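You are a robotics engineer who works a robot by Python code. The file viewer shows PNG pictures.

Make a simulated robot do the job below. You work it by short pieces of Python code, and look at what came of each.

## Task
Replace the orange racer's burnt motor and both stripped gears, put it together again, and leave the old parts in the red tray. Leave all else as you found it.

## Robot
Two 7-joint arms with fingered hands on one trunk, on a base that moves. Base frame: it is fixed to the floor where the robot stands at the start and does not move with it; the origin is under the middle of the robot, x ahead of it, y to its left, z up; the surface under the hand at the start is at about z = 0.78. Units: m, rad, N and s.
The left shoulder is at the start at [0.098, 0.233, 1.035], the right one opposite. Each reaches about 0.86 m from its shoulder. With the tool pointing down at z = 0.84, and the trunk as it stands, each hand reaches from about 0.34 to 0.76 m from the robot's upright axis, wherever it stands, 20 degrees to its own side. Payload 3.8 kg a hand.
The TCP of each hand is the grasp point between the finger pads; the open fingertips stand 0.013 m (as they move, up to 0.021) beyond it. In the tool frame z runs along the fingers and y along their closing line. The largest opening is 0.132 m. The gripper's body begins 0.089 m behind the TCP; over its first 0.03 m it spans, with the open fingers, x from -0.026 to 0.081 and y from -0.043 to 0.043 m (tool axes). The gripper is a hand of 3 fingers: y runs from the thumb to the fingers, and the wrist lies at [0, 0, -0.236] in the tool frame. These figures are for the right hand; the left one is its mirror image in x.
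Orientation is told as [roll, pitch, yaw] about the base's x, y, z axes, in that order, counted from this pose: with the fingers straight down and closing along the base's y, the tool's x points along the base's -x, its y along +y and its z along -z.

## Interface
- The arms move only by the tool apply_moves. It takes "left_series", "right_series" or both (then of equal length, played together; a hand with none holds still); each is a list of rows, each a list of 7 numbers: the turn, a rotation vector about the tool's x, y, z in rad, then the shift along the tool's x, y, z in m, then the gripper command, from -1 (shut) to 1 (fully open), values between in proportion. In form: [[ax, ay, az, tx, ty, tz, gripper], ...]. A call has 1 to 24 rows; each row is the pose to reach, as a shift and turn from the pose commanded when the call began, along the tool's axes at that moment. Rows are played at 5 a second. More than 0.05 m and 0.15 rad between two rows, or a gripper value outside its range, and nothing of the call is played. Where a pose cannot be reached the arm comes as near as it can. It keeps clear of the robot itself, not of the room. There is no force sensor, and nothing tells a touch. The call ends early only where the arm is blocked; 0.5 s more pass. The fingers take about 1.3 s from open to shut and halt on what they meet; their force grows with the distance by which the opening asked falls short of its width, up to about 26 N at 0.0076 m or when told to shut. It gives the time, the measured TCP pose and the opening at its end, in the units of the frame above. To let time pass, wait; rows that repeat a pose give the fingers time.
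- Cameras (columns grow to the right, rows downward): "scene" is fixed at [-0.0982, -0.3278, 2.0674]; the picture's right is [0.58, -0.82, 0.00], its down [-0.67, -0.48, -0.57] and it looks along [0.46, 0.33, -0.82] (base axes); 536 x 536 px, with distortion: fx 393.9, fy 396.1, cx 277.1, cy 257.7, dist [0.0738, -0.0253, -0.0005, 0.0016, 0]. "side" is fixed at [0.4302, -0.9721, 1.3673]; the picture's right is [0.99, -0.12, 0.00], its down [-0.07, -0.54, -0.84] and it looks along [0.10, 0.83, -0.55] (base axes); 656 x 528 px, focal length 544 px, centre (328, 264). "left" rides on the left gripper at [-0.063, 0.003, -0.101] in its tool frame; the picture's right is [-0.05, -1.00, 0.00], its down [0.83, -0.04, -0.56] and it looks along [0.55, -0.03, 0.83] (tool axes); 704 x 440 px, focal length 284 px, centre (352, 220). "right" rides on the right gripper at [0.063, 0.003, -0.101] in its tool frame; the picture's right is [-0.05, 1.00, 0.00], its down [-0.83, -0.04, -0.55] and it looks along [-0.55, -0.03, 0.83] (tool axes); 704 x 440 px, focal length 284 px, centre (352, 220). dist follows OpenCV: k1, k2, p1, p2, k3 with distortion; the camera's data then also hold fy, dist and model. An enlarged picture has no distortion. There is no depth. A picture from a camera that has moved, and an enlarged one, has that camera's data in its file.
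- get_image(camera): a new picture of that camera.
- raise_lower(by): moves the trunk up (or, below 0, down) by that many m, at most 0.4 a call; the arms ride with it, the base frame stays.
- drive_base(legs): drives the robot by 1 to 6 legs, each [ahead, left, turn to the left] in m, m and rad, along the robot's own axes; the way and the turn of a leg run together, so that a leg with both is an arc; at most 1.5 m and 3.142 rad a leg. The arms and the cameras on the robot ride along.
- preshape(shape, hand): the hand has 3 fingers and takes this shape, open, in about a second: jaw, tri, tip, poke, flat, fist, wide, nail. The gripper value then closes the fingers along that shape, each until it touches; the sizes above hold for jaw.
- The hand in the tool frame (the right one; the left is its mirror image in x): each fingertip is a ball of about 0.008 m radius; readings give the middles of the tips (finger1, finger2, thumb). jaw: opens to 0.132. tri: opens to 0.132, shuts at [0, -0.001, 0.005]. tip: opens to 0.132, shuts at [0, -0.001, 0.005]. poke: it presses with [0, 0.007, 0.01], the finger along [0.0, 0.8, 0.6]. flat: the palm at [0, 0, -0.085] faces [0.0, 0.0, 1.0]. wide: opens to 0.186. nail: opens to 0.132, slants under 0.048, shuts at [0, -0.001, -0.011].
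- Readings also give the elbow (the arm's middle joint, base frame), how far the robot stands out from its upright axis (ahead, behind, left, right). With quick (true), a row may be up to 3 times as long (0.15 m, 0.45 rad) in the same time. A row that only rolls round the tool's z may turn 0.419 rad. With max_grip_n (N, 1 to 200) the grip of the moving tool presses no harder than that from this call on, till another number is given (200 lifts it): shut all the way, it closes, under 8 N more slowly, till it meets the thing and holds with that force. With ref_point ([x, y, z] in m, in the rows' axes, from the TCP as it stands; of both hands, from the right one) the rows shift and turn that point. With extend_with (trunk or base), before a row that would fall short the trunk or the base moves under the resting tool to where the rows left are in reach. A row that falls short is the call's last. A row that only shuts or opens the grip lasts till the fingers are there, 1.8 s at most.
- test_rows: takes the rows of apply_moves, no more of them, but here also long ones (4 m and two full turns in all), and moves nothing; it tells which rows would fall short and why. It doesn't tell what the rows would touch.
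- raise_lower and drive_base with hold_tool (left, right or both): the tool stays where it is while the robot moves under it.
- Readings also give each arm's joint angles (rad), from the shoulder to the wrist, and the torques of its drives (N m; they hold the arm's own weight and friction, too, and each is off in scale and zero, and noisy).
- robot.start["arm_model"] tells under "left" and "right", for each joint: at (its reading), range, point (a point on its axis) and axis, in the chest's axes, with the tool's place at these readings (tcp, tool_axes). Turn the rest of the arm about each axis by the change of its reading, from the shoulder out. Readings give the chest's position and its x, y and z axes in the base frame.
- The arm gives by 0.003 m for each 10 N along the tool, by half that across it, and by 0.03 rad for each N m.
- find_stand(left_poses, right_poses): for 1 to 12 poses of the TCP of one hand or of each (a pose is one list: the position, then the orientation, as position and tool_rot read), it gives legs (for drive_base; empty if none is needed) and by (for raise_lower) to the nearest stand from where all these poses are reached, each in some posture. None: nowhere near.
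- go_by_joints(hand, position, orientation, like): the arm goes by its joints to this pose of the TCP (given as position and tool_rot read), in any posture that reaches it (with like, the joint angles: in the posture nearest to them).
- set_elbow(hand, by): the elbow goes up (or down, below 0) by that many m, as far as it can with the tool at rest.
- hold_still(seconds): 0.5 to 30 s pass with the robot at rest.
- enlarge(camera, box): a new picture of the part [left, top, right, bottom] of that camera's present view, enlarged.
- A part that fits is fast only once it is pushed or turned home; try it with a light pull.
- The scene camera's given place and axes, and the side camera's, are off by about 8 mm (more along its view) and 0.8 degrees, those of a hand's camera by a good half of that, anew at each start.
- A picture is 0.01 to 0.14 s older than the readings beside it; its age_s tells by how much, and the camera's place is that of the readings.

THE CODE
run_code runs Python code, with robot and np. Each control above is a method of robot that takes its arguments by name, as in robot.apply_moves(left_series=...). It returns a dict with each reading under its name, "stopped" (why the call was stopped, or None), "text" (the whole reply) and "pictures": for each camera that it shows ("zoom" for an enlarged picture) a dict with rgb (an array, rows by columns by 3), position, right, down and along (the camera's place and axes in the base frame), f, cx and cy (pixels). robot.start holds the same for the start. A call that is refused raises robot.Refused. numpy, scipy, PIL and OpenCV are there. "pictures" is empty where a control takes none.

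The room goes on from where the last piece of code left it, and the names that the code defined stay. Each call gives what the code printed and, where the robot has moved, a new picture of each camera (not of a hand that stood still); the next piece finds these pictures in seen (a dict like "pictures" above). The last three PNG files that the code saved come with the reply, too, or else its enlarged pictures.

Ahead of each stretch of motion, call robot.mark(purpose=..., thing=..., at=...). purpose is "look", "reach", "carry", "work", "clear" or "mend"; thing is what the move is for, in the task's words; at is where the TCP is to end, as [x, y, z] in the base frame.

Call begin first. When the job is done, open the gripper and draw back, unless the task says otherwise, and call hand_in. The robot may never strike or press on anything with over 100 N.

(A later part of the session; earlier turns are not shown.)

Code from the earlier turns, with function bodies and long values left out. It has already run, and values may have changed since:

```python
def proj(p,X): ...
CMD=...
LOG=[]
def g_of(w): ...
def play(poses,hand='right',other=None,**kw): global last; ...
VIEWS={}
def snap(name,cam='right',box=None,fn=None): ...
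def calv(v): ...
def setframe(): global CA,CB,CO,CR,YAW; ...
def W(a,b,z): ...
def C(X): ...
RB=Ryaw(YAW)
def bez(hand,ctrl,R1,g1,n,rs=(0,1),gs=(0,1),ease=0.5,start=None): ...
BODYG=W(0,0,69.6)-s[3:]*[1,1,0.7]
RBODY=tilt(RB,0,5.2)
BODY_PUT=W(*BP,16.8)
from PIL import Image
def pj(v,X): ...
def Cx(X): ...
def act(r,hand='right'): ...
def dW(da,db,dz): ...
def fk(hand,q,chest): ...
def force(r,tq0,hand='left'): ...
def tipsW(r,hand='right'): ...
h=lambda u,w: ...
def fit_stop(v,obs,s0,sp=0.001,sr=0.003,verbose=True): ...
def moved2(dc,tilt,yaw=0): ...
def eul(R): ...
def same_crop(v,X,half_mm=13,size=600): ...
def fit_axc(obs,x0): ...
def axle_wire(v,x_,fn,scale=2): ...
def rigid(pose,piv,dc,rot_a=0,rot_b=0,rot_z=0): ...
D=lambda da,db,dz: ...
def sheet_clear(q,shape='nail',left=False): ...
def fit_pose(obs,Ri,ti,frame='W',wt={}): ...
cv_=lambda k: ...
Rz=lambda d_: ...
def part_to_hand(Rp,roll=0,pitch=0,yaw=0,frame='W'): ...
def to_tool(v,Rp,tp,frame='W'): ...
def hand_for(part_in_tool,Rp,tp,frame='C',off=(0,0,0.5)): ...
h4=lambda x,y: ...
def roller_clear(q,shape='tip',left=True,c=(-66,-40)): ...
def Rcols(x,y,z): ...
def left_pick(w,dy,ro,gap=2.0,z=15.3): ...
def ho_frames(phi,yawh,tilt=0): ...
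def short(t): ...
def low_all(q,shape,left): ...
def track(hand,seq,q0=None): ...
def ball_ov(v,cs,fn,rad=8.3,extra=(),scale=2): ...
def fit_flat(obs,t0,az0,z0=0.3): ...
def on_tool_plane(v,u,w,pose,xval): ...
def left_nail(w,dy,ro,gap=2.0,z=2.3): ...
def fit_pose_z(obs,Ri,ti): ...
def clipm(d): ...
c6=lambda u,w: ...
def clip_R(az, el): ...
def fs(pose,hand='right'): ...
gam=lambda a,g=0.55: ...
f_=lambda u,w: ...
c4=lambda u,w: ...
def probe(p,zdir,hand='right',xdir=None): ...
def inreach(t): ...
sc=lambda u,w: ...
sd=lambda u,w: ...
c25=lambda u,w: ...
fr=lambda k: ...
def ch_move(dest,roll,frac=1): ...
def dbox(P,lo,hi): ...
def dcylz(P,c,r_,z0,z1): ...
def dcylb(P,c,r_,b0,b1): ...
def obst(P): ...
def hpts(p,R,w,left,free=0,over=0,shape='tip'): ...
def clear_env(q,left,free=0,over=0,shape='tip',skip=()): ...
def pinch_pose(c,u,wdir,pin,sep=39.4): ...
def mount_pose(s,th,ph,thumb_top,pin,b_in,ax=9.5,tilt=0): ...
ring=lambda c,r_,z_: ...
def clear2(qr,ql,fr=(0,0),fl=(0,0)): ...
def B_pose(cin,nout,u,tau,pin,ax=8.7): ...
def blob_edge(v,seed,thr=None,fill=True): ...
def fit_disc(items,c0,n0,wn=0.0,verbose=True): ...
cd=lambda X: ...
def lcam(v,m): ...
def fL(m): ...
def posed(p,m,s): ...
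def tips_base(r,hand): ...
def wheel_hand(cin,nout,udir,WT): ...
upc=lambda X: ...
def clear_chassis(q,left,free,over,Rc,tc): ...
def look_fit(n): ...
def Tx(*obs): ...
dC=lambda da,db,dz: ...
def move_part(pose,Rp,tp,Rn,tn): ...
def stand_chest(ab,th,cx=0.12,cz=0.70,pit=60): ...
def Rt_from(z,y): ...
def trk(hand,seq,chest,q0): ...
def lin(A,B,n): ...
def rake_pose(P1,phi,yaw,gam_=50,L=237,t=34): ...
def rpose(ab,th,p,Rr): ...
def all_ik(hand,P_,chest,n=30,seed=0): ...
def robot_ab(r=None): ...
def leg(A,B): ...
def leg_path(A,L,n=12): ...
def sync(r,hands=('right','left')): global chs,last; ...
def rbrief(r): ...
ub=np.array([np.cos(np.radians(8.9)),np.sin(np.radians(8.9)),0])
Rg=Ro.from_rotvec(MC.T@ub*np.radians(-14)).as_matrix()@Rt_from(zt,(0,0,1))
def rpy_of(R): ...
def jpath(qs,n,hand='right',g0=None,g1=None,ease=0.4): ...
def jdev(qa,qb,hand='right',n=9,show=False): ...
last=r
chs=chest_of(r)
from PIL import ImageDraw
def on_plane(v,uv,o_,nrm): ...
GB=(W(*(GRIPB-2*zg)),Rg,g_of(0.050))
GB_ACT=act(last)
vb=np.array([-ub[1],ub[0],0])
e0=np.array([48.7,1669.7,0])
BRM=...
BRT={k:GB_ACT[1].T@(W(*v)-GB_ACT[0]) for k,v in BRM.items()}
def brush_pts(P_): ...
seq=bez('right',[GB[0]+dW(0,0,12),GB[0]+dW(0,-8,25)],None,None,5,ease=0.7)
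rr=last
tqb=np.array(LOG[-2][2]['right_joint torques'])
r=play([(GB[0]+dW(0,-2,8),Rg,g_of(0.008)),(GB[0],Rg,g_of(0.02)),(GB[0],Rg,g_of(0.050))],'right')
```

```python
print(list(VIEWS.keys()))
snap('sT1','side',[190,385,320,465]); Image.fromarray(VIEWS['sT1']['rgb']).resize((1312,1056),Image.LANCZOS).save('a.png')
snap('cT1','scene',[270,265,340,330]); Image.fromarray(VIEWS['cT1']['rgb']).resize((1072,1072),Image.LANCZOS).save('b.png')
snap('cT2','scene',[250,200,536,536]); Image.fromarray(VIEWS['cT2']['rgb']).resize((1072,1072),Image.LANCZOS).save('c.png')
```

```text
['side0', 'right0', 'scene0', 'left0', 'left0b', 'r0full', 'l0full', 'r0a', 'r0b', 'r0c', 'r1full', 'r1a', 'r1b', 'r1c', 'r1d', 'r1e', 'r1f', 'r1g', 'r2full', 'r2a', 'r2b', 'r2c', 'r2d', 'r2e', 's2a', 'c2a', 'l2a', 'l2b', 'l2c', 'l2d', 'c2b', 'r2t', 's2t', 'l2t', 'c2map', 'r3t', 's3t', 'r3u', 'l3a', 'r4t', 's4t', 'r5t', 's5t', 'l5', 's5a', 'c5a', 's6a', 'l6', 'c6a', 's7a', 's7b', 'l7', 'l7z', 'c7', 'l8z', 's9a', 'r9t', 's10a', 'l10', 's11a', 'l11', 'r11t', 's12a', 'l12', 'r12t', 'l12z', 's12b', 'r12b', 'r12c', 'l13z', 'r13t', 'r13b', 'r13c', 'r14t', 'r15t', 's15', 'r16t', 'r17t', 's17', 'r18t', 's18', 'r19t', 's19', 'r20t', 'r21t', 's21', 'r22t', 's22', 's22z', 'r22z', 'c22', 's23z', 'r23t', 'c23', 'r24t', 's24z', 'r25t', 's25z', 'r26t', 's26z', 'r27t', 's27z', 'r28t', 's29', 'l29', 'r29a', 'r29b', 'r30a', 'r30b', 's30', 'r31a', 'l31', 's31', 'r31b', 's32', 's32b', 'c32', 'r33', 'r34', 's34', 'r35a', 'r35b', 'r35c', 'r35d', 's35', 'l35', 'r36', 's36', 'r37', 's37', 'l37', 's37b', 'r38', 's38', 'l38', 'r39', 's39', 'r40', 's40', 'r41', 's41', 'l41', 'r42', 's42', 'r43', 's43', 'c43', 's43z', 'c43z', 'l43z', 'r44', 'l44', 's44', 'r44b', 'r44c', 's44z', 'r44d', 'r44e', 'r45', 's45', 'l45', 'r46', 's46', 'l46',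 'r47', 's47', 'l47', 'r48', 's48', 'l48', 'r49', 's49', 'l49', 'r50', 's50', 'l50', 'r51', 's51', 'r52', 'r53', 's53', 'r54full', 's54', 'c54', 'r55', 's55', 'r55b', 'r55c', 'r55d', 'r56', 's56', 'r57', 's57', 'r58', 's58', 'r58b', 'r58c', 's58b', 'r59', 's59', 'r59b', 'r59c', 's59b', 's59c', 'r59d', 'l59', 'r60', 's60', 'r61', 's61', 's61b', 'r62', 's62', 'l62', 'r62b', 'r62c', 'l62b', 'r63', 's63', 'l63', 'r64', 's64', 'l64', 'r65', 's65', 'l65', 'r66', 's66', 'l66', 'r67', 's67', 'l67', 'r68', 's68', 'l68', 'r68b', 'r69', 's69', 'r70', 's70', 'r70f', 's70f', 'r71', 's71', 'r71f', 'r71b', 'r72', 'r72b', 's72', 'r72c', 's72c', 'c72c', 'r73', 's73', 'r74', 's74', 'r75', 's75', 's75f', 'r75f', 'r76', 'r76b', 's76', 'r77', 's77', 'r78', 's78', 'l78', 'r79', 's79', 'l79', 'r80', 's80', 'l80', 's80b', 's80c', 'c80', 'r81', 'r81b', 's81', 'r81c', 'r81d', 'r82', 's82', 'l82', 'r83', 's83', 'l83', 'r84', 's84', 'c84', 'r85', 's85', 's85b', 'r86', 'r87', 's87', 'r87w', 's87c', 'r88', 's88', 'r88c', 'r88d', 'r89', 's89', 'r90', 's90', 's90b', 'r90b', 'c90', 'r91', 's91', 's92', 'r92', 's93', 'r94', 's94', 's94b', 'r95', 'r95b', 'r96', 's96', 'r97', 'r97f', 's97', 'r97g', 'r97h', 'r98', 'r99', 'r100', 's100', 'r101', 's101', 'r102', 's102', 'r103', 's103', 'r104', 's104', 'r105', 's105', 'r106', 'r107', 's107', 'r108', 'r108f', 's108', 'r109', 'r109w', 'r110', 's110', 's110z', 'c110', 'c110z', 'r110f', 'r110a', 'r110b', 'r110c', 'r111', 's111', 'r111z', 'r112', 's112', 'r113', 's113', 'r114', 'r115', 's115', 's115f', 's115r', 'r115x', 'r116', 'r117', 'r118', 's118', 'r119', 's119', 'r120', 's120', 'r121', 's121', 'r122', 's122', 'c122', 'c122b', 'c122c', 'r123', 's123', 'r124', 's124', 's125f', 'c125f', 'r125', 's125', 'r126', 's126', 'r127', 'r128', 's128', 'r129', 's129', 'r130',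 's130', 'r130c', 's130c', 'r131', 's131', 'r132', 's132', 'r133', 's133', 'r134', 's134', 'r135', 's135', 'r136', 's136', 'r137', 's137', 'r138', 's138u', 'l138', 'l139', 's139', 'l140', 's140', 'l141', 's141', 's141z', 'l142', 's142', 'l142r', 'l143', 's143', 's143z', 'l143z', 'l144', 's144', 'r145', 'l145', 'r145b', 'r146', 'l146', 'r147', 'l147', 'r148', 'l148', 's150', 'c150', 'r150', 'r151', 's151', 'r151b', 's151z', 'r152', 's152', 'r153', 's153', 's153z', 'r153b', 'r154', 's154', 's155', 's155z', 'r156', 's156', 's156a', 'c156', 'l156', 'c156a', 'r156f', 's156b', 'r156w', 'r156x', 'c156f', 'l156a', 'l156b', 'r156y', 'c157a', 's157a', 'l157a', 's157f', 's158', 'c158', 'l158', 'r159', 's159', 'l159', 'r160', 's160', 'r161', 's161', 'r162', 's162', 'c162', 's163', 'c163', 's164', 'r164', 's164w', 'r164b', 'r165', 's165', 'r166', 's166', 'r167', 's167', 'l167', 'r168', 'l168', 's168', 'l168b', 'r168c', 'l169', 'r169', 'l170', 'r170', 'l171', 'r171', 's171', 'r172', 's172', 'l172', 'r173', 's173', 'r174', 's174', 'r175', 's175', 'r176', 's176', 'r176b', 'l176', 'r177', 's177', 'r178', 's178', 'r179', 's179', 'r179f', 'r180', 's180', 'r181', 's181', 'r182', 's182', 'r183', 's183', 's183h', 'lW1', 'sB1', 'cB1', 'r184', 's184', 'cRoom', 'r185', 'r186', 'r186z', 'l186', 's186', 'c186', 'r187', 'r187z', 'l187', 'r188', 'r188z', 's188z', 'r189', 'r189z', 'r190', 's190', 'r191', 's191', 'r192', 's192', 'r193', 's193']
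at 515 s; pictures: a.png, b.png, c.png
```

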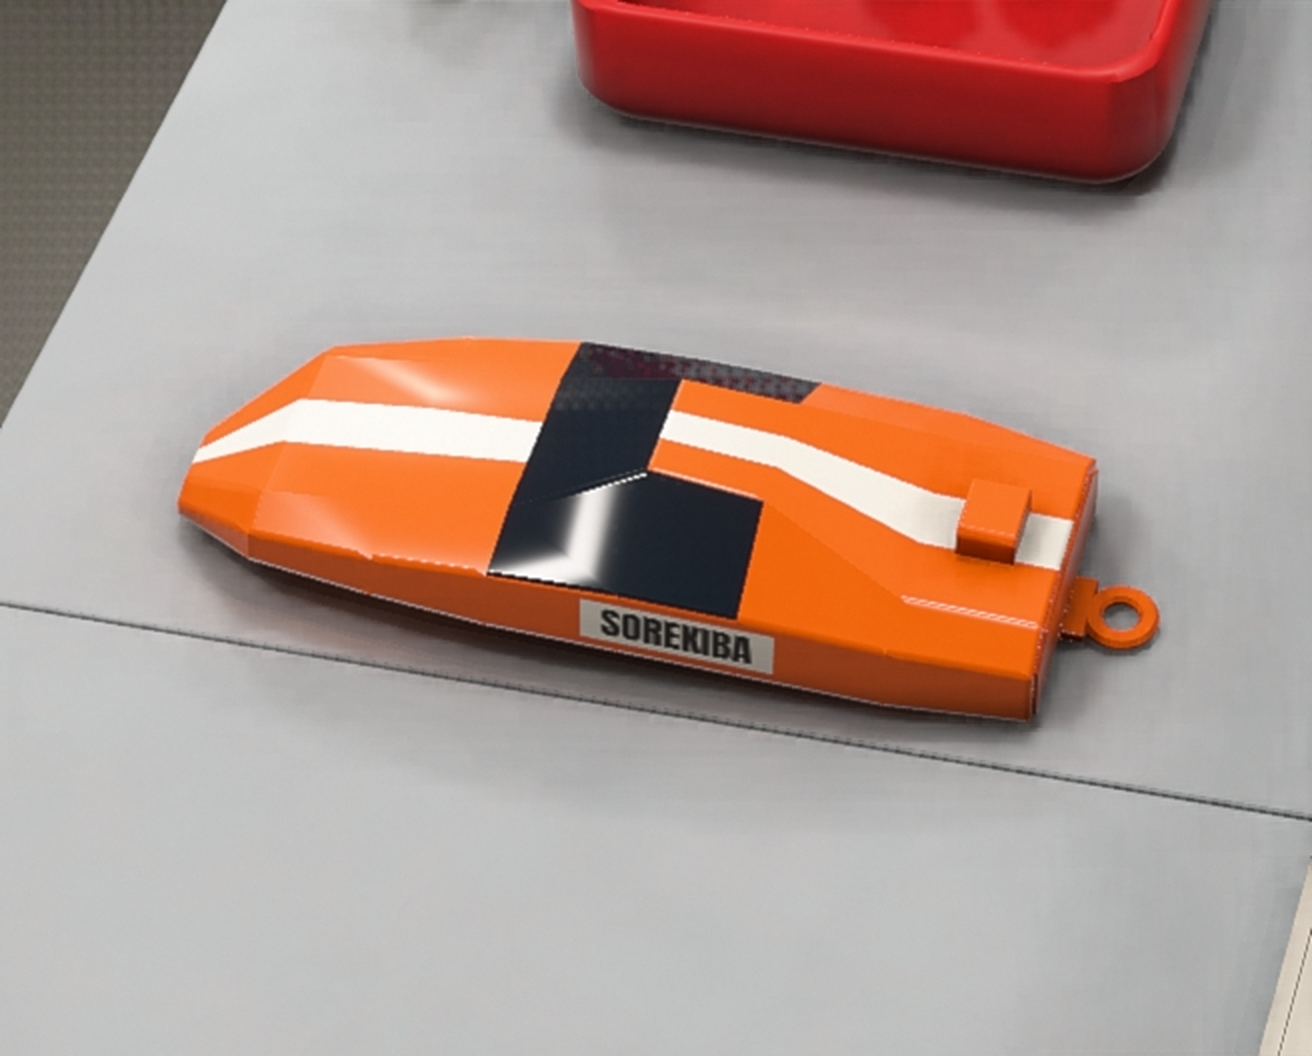

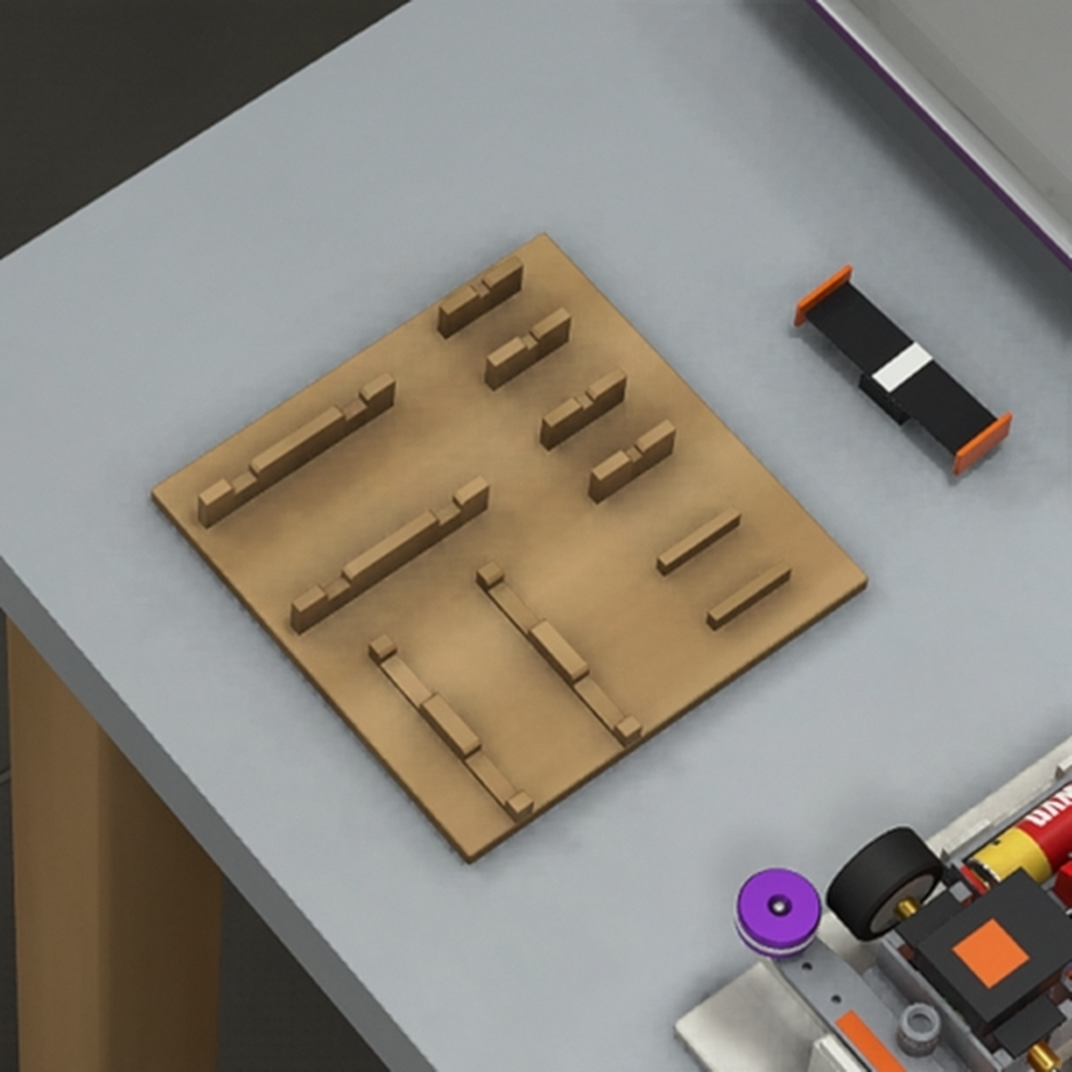

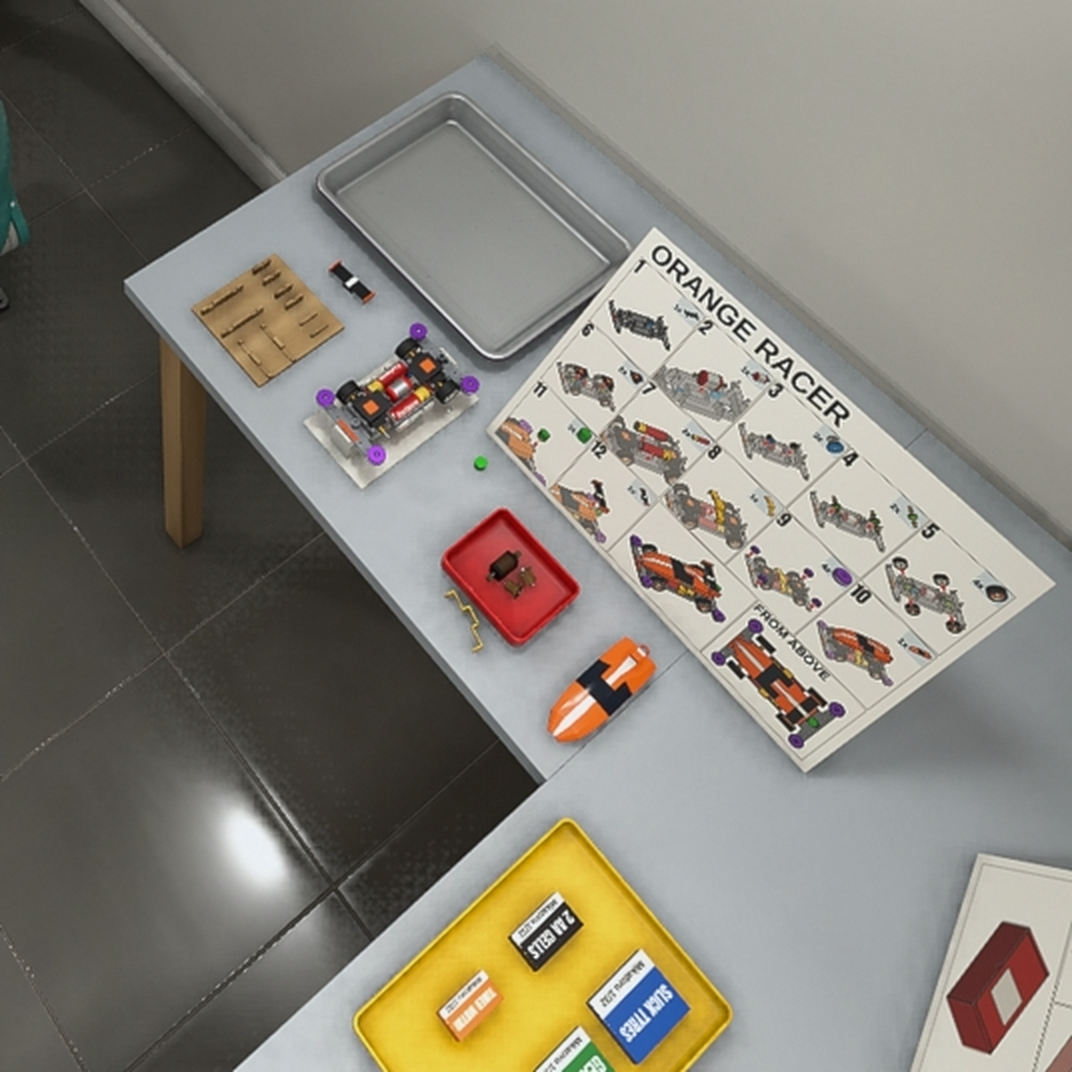

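```python
def ortho(v,a0,a1,b0,b1,z,s=6):
    import cv2
    aa,bb=np.meshgrid(np.arange(a0,a1,1/s),np.arange(b1,b0,-1/s)); p=calv(v)
    X=CO+(np.stack([aa,bb,np.full_like(aa,z)],-1)/1000)@CR.T; uv=proj(p,X).astype(np.float32)
    im=Image.fromarray(cv2.remap(p['rgb'],uv[...,0],uv[...,1],cv2.INTER_CUBIC)); dr=ImageDraw.Draw(im)
    for a in range(int(np.ceil(a0/20)*20),a1,20): dr.line([(a-a0)*s,0,(a-a0)*s,10],fill=(0,0,255)); dr.text(((a-a0)*s+2,10),str(a),fill=(0,0,255))
    for b in range(int(np.ceil(b0/20)*20),b1,20): dr.line([0,(b1-b)*s,10,(b1-b)*s],fill=(0,0,255)); dr.text((12,(b1-b)*s-5),str(b),fill=(0,0,255))
    return im
i1=ortho('cT1',-110,40,95,245,5); i2=ortho('r182',-110,40,95,245,5)
S=Image.new('RGB',(1800,900)); S.paste(i1,(0,0)); S.paste(i2,(900,0)); S.save('a.png')
snap('sT2','side',[295,215,375,275]); Image.fromarray(VIEWS['sT2']['rgb']).resize((1312,1056),Image.LANCZOS).save('b.png')
```

```text
at 515 s; pictures: a.png, b.png
```

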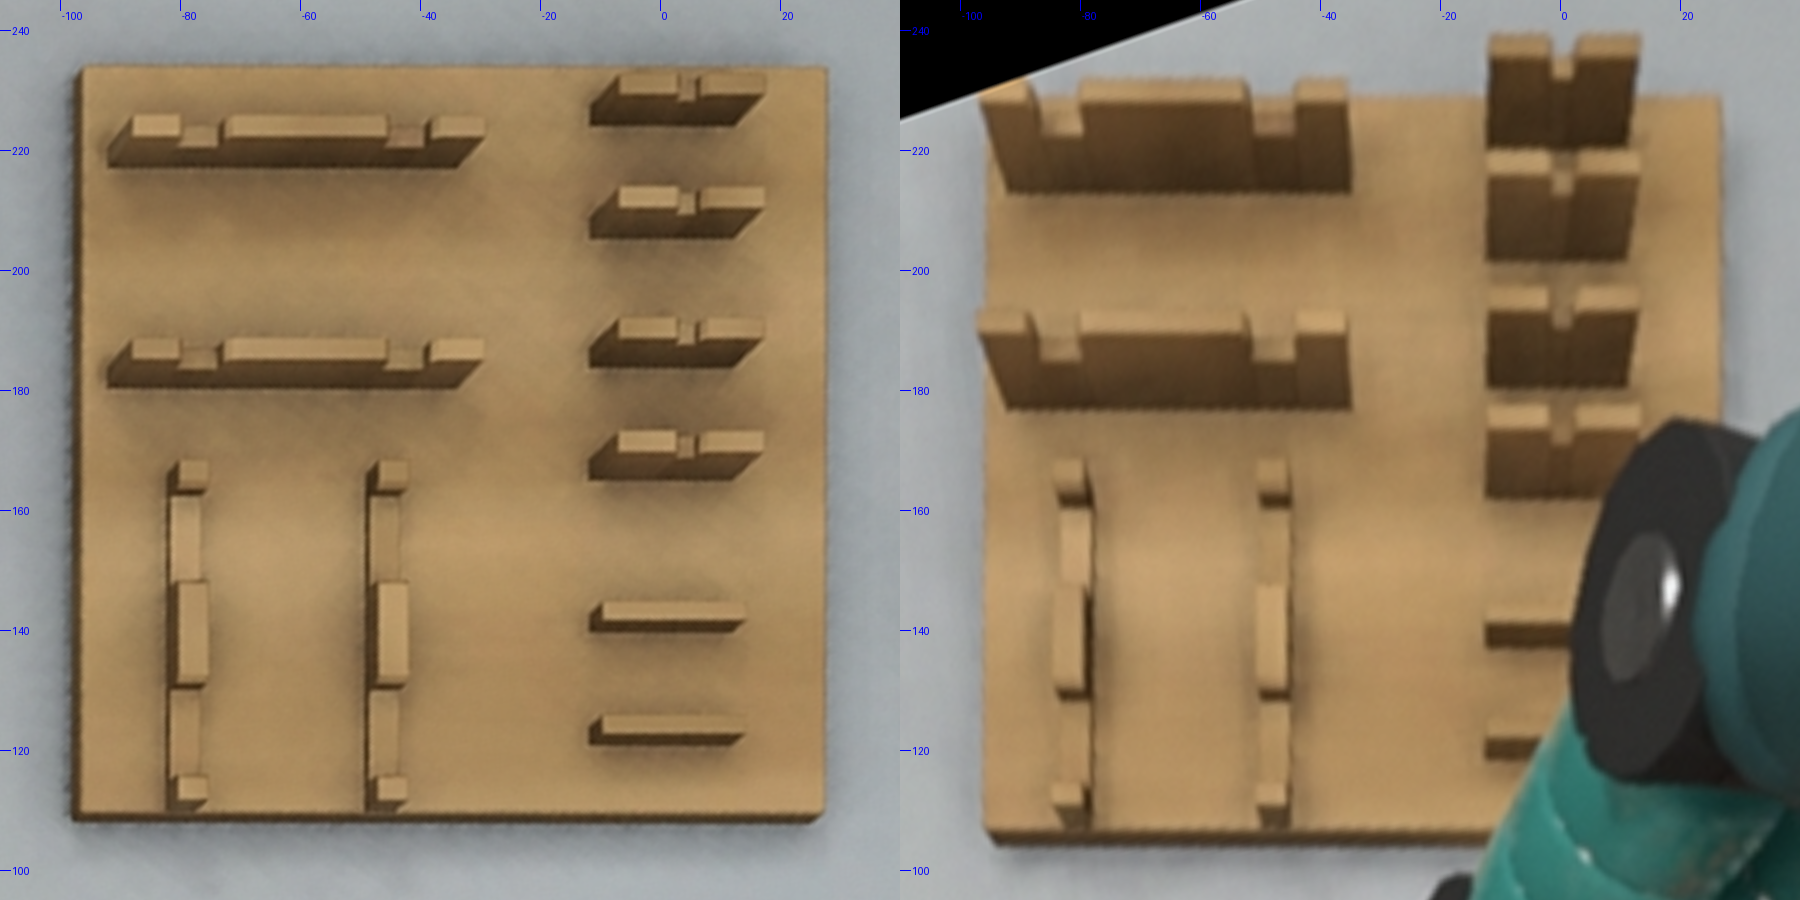

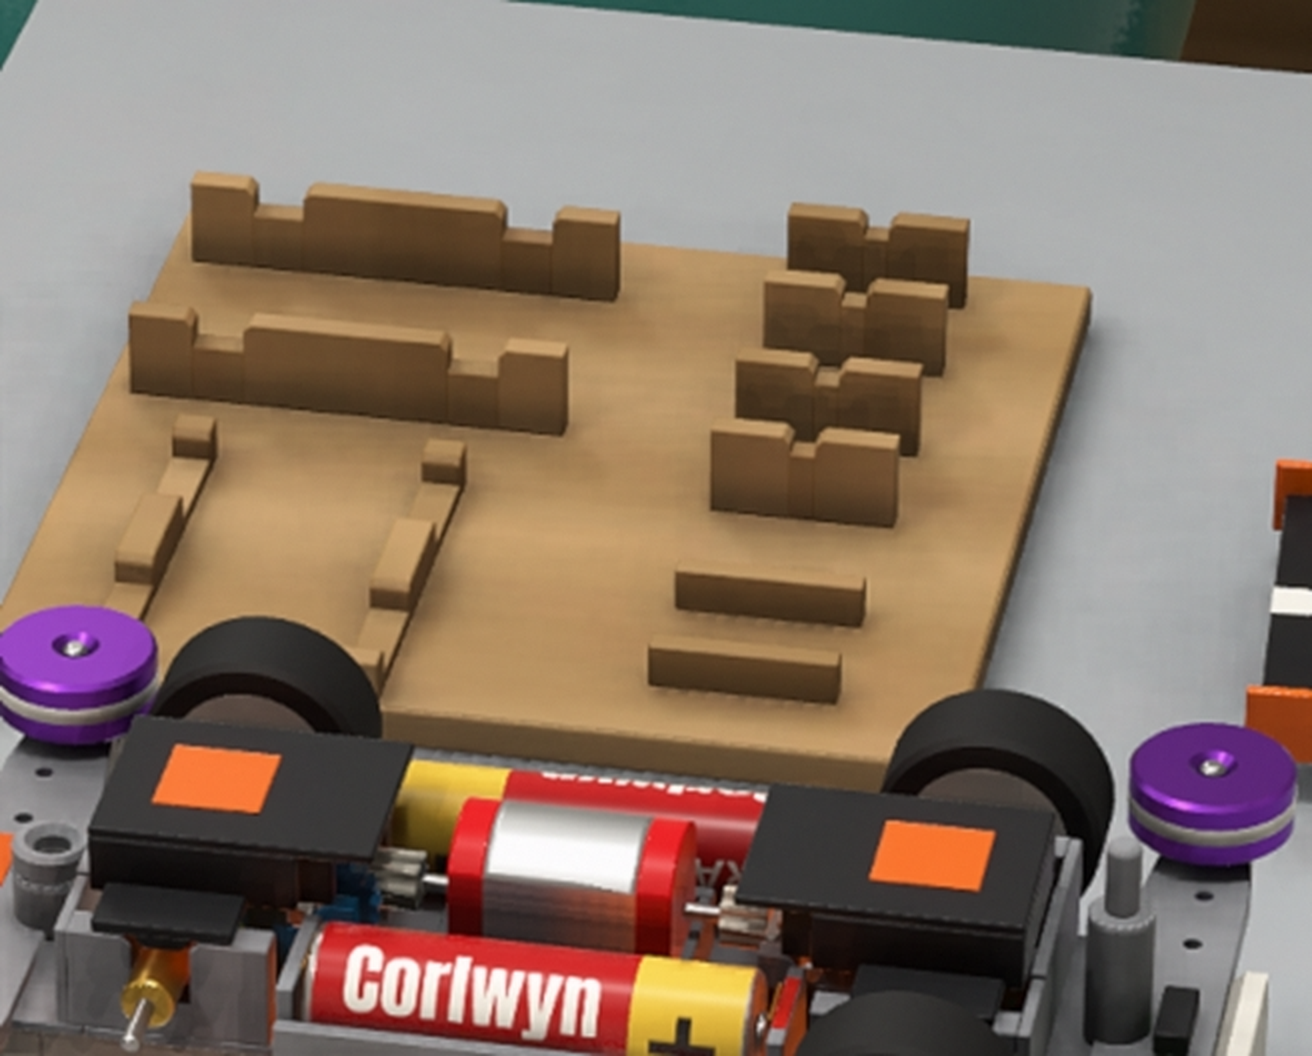

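```python
import cv2
def covers(v,X,m=15):
    p=VIEWS[v]; (u,w),z=pj(v,X); H_,W_=p['rgb'].shape[:2]; return m<u<W_-m and m<w<H_-m
for nm,X in [('rack',W(-96,233,5)),('rack2',W(27,233,5)),('tray',W(-77,-262,24))]:
    print(nm,[(v,int(VIEWS[v]['f'])) for v in VIEWS if VIEWS[v]['cam'] in('side','scene') and VIEWS[v]['f']>1200 and covers(v,X)][:40])
```

```text
rack [('side0', 2869), ('scene0', 2120), ('c2b', 2645), ('s2t', 4099), ('s3t', 3587), ('s4t', 3587), ('s5t', 3587), ('s5a', 3241), ('s6a', 3241), ('s7a', 3241), ('s9a', 2432), ('s10a', 3241), ('s11a', 3241), ('s29', 2869), ('s30', 2869), ('s31', 2869), ('s32b', 3241), ('s35', 3241), ('s37b', 3188), ('s43', 3241), ('s44', 3376), ('s54', 2207), ('c54', 1636), ('s55', 3188), ('s59', 3565), ('s59c', 5571), ('s60', 5571), ('s61', 5571), ('s79', 3395), ('s80', 3395), ('s84', 3395), ('s150', 1273), ('s156a', 1782), ('c156', 1335), ('s172', 2971), ('s173', 2971), ('s174', 2971), ('s175', 2971), ('s176', 3241), ('s177', 7130)]
rack2 [('side0', 2869), ('scene0', 2120), ('s2a', 3241), ('c2b', 2645), ('s2t', 4099), ('s3t', 3587), ('s4t', 3587), ('s5t', 3587), ('s5a', 3241), ('c5a', 2656), ('s6a', 3241), ('c6a', 2656), ('s7a', 3241), ('s9a', 2432), ('s10a', 3241), ('s11a', 3241), ('s12a', 3587), ('s15', 3826), ('s17', 3826), ('s18', 3826), ('s19', 3826), ('s21', 3826), ('s22', 3826), ('s29', 2869), ('s30', 2869), ('s31', 2869), ('s32b', 3241), ('s35', 3241), ('s36', 4099), ('s37', 4099), ('s38', 4099), ('s39', 4099), ('s40', 4099), ('s41', 4099), ('s43', 3241), ('s44', 3376), ('s44z', 6377), ('s45', 4099), ('s46', 4099), ('s47', 4099)]
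tray [('s32', 2539), ('s34', 2539), ('s42', 3587), ('s70f', 2207), ('s75f', 2207), ('s85b', 3241), ('s155', 4782)]
at 515 s; pictures: none, as the robot has not moved
```

```python
def warp_to(v,ref):
    p=VIEWS[v]; q=VIEWS[ref]; H_,W_=q['rgb'].shape[:2]; uu,ww=np.meshgrid(np.arange(W_),np.arange(H_))
    d=(uu-q['cx'])[...,None]/q['f']*np.array(q['right'])+(ww-q['cy'])[...,None]/q['f']*np.array(q['down'])+np.array(q['along'])
    z=d@np.array(p['along']); return cv2.remap(p['rgb'],(p['cx']+p['f']*(d@np.array(p['right']))/z).astype(np.float32),(p['cy']+p['f']*(d@np.array(p['down']))/z).astype(np.float32),cv2.INTER_CUBIC)
def shift_at(A,B,u,w,r_=22):
    a=cv2.cvtColor(A,cv2.COLOR_RGB2GRAY).astype(np.float32); b=cv2.cvtColor(B,cv2.COLOR_RGB2GRAY).astype(np.float32); u=int(u); w=int(w)
    M=np.eye(2,3,dtype=np.float32)
    try: cc,M=cv2.findTransformECC(a[w-r_:w+r_,u-r_:u+r_],b[w-r_:w+r_,u-r_:u+r_],M,cv2.MOTION_TRANSLATION); return np.round(M[:,2],2),round(cc,2)
    except Exception as e: return None
snap('sT3','side',[270,205,400,310]); snap('sT4','side',[220,310,350,415])
for v in('side0','s5a','s29','s43','s80','s176'):
    A=warp_to(v,'sT3'); print(v,[shift_at(A,VIEWS['sT3']['rgb'],*pj('sT3',W(*X))[0]) for X in [(-92,218,17),(27,233,5),(12,225,17),(-50.3,-36.4,6.7),(49.8,-36.5,6.7)]])
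for v in('s32','s34','s42','s70f','s85b','s155'):
    A=warp_to(v,'sT4'); print(v,[shift_at(A,VIEWS['sT4']['rgb'],*pj('sT4',W(*X))[0]) for X in [(-75,-260,24),(11,-260,24),(11,-157,24),(-75,-157,24)]])
```

```text
side0 [(array([-0.39, -0.14], dtype=float32), 0.97), (array([-0.02, -0.08], dtype=float32), 0.99), (array([-0.41, -0.56], dtype=float32), 0.92), (array([-3.26,  0.44], dtype=float32), 0.6), (array([0.05, 0.8 ], dtype=float32), 0.96)]
s5a [(array([-0.31,  0.13], dtype=float32), 0.98), (array([ 1.71, -2.93], dtype=float32), 0.19), (array([-14.12,  -3.37], dtype=float32), 0.4), (array([-0.4 , -0.13], dtype=float32), 0.86), None]
s29 [(array([-0.26, -0.04], dtype=float32), 0.98), (array([-0.29,  0.57], dtype=float32), 0.93), (array([-0.34, -0.55], dtype=float32), 0.93), None, None]
s43 [(array([-0.48, -0.44], dtype=float32), 0.82), (array([-0.27,  0.72], dtype=float32), 0.92), (array([-0.41, -0.54], dtype=float32), 0.95), (array([-1.02, -1.22], dtype=float32), 0.64), (array([-0.46,  0.03], dtype=float32), 0.95)]
s80 [None, (array([2.3 , 3.95], dtype=float32), 0.62), (array([ 0. , -1.4], dtype=float32), 0.65), (array([-0.12, -0.42], dtype=float32), 0.91), (array([ 0.03, -1.38], dtype=float32), 0.7)]
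s176 [(array([-5.56, 26.89], dtype=float32), 0.63), (array([ 0.12, -0.91], dtype=float32), 0.71), (array([ 0.9 , -3.46], dtype=float32), 0.68), None, None]
s32 [None, (array([-0.33,  0.53], dtype=float32), 0.97), None, None]
s34 [None, (array([-0.37,  0.54], dtype=float32), 0.97), None, None]
s42 [(array([ 0.24, 28.77], dtype=float32), 0.86), None, None, (array([0.15, 0.78], dtype=float32), 0.99)]
s70f [(array([-3.04, -2.79], dtype=float32), 0.81), (array([-0.65,  0.56], dtype=float32), 0.99), (array([-0.31, -0.  ], dtype=float32), 0.99), (array([-0.18, -0.02], dtype=float32), 0.99)]
s85b [(array([-1.02, -1.11], dtype=float32), 0.97), (array([-0.9 , -0.38], dtype=float32), 0.91), (array([-0.23,  0.29], dtype=float32), 0.99), (array([-1.94, -0.27], dtype=float32), 0.97)]
s155 [(array([-0.65, -0.81], dtype=float32), 0.98), None, None, (array([-2.8 , -0.94], dtype=float32), 0.88)]
at 515 s; pictures: 1244_zoom.png, 1245_zoom.png
```

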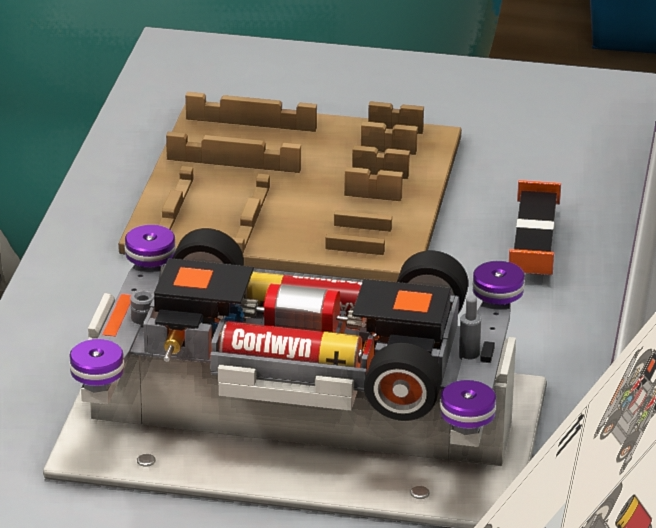

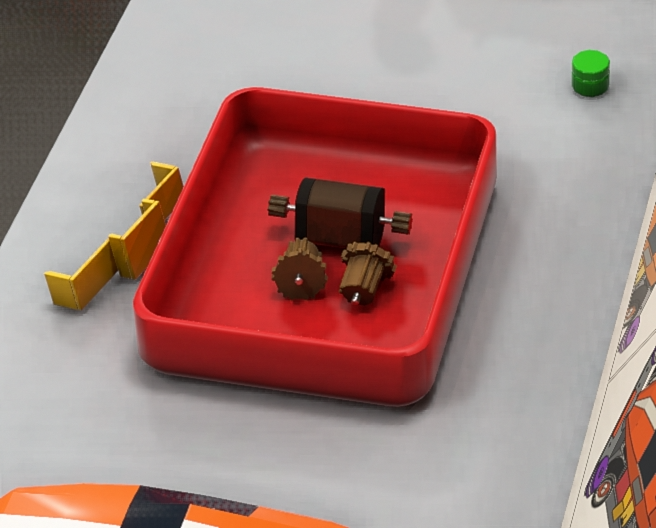

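```python
ch0=(np.zeros(3),np.eye(3))
for q4 in(0.035,0.1,0.2,0.3,0.4,0.5,0.6,0.8):
    p_,R_,pts=fk('right',np.array([1,1,0,q4,0,0,0.]),ch0); print(q4,round(np.linalg.norm(pts[5]-pts[1])*1000),round(np.linalg.norm(p_-pts[5])*1000),round(np.linalg.norm(p_-pts[1])*1000))
rb=robot_ab(); Rr=Rz(rb[2]); 
def to_robot(X): return np.round(Rz(robot_ab()[2]).T@(Cx(X)-np.r_[robot_ab()[:2],-780]),0)
for q1 in(0,0.5,1,1.5,2,2.5):
    p_,R_,pts=fk('right',np.array([q1,1,0,0.3,0,0,0.]),chs); print(q1,to_robot(pts[0]),to_robot(pts[1]),to_robot(pts[3]),to_robot(p_))
snap('sR1','side',[170,60,500,300]); Image.fromarray(VIEWS['sR1']['rgb']).resize((1312,1056),Image.LANCZOS).save('a.png')
snap('cR1','scene',[60,120,260,330]); Image.fromarray(VIEWS['cR1']['rgb']).resize((1072,1072),Image.LANCZOS).save('b.png')
```

```text
0.035 621 236 857
0.1 622 236 858
0.2 623 236 858
0.3 622 236 856
0.4 619 236 852
0.5 615 236 846
0.6 610 236 838
0.8 594 236 816
0 [ 143. -177.  696.] [ 143. -246.  696.] [  33. -517.  557.] [ -87. -953.  272.]
0.5 [ 143. -177.  696.] [ 151. -245.  690.] [ 150. -503.  495.] [ 226. -907.  153.]
1 [ 143. -177.  696.] [ 161. -243.  689.] [ 280. -474.  496.] [ 550. -825.  196.]
1.5 [ 143. -177.  696.] [ 170. -240.  693.] [ 391. -436.  559.] [ 807. -726.  392.]
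2 [ 143. -177.  696.] [ 176. -237.  701.] [ 455. -398.  669.] [ 934. -635.  692.]
2.5 [ 143. -177.  696.] [ 177. -235.  711.] [ 457. -371.  799.] [ 899. -574. 1022.]
at 515 s; pictures: a.png, b.png
```

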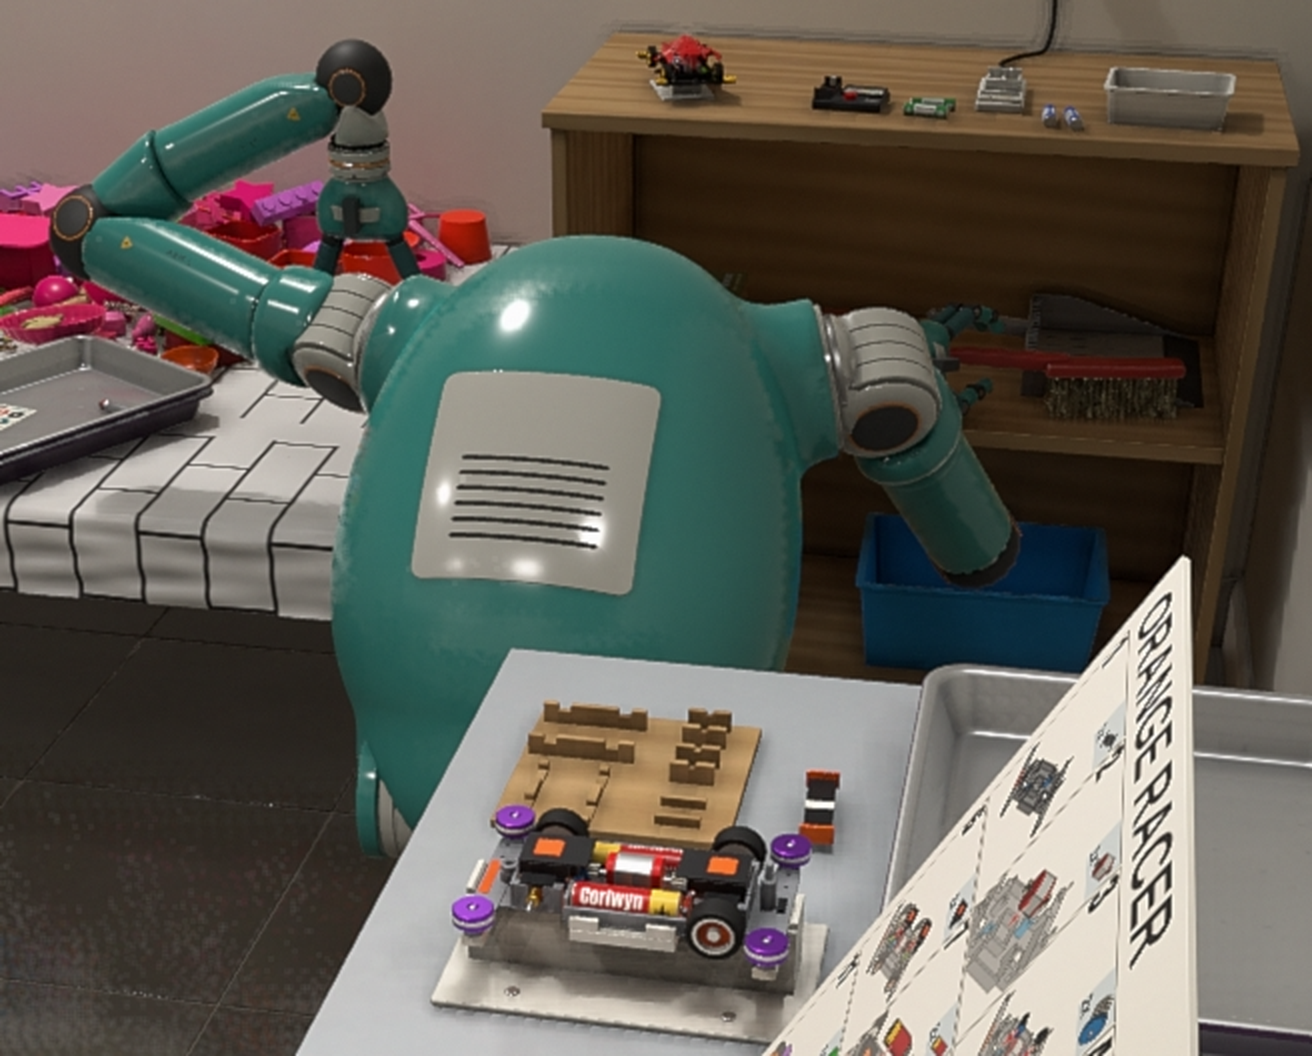

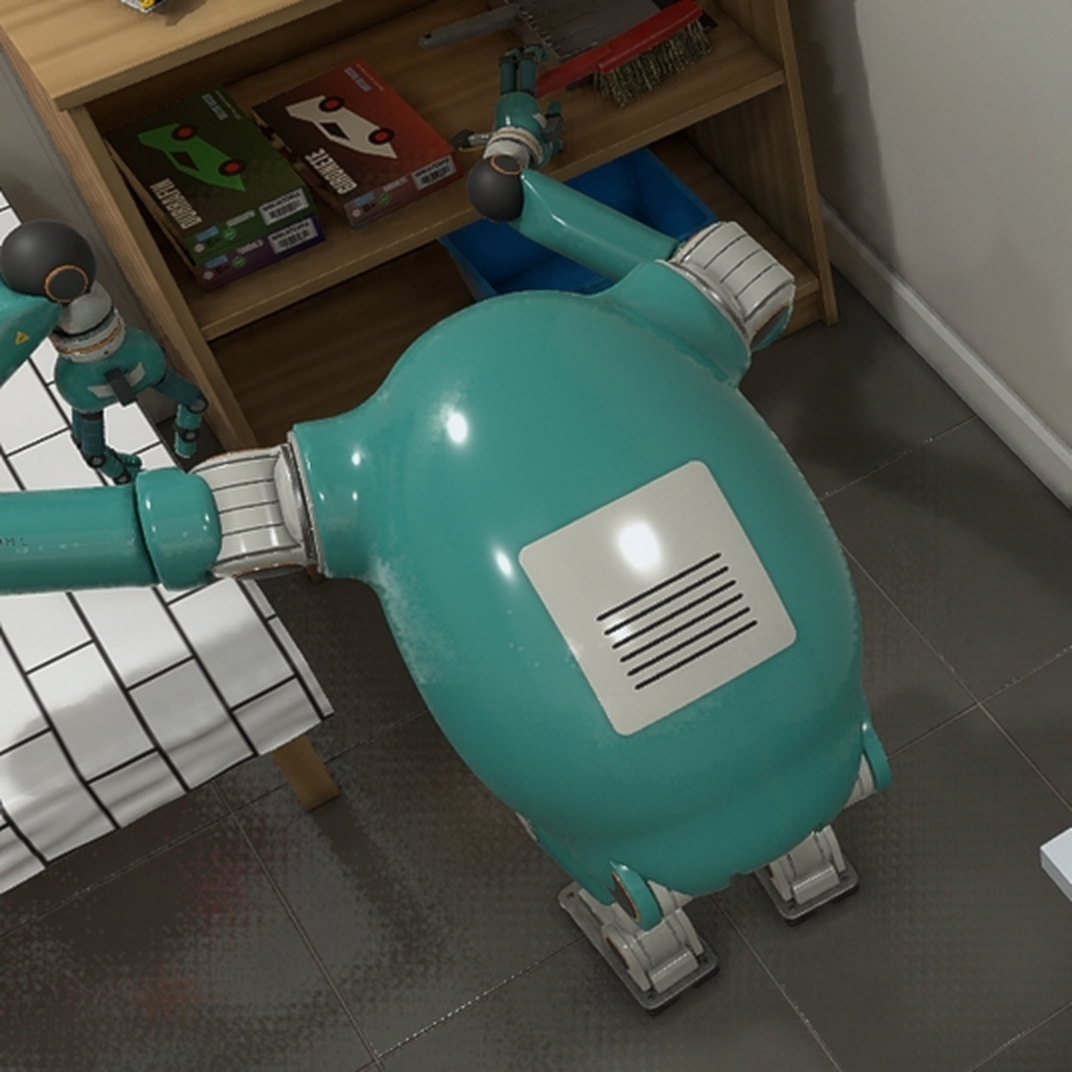

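```python
snap('cT3','scene',[380,405,450,475]); Image.fromarray(VIEWS['cT3']['rgb']).resize((1072,1072),Image.LANCZOS).save('a.png')
snap('cT4','scene',[340,420,460,536]); Image.fromarray(VIEWS['cT4']['rgb']).resize((1072,1072),Image.LANCZOS).save('b.png')
snap('sT5','side',[0,380,240,528]); Image.fromarray(VIEWS['sT5']['rgb']).resize((1312,1056),Image.LANCZOS).save('c.png')
print(C(BODY_PUT[0]) if isinstance(BODY_PUT,(list,tuple)) else C(BODY_PUT), eul(RBODY), BODYG, eul(RB))
```

```text
[ -35.  -335.    16.8] [-0.1  5.2  0. ] [ 0.531 -0.15   0.849] [-0.1  0.  -0. ]
at 515 s; pictures: a.png, b.png, c.png
```

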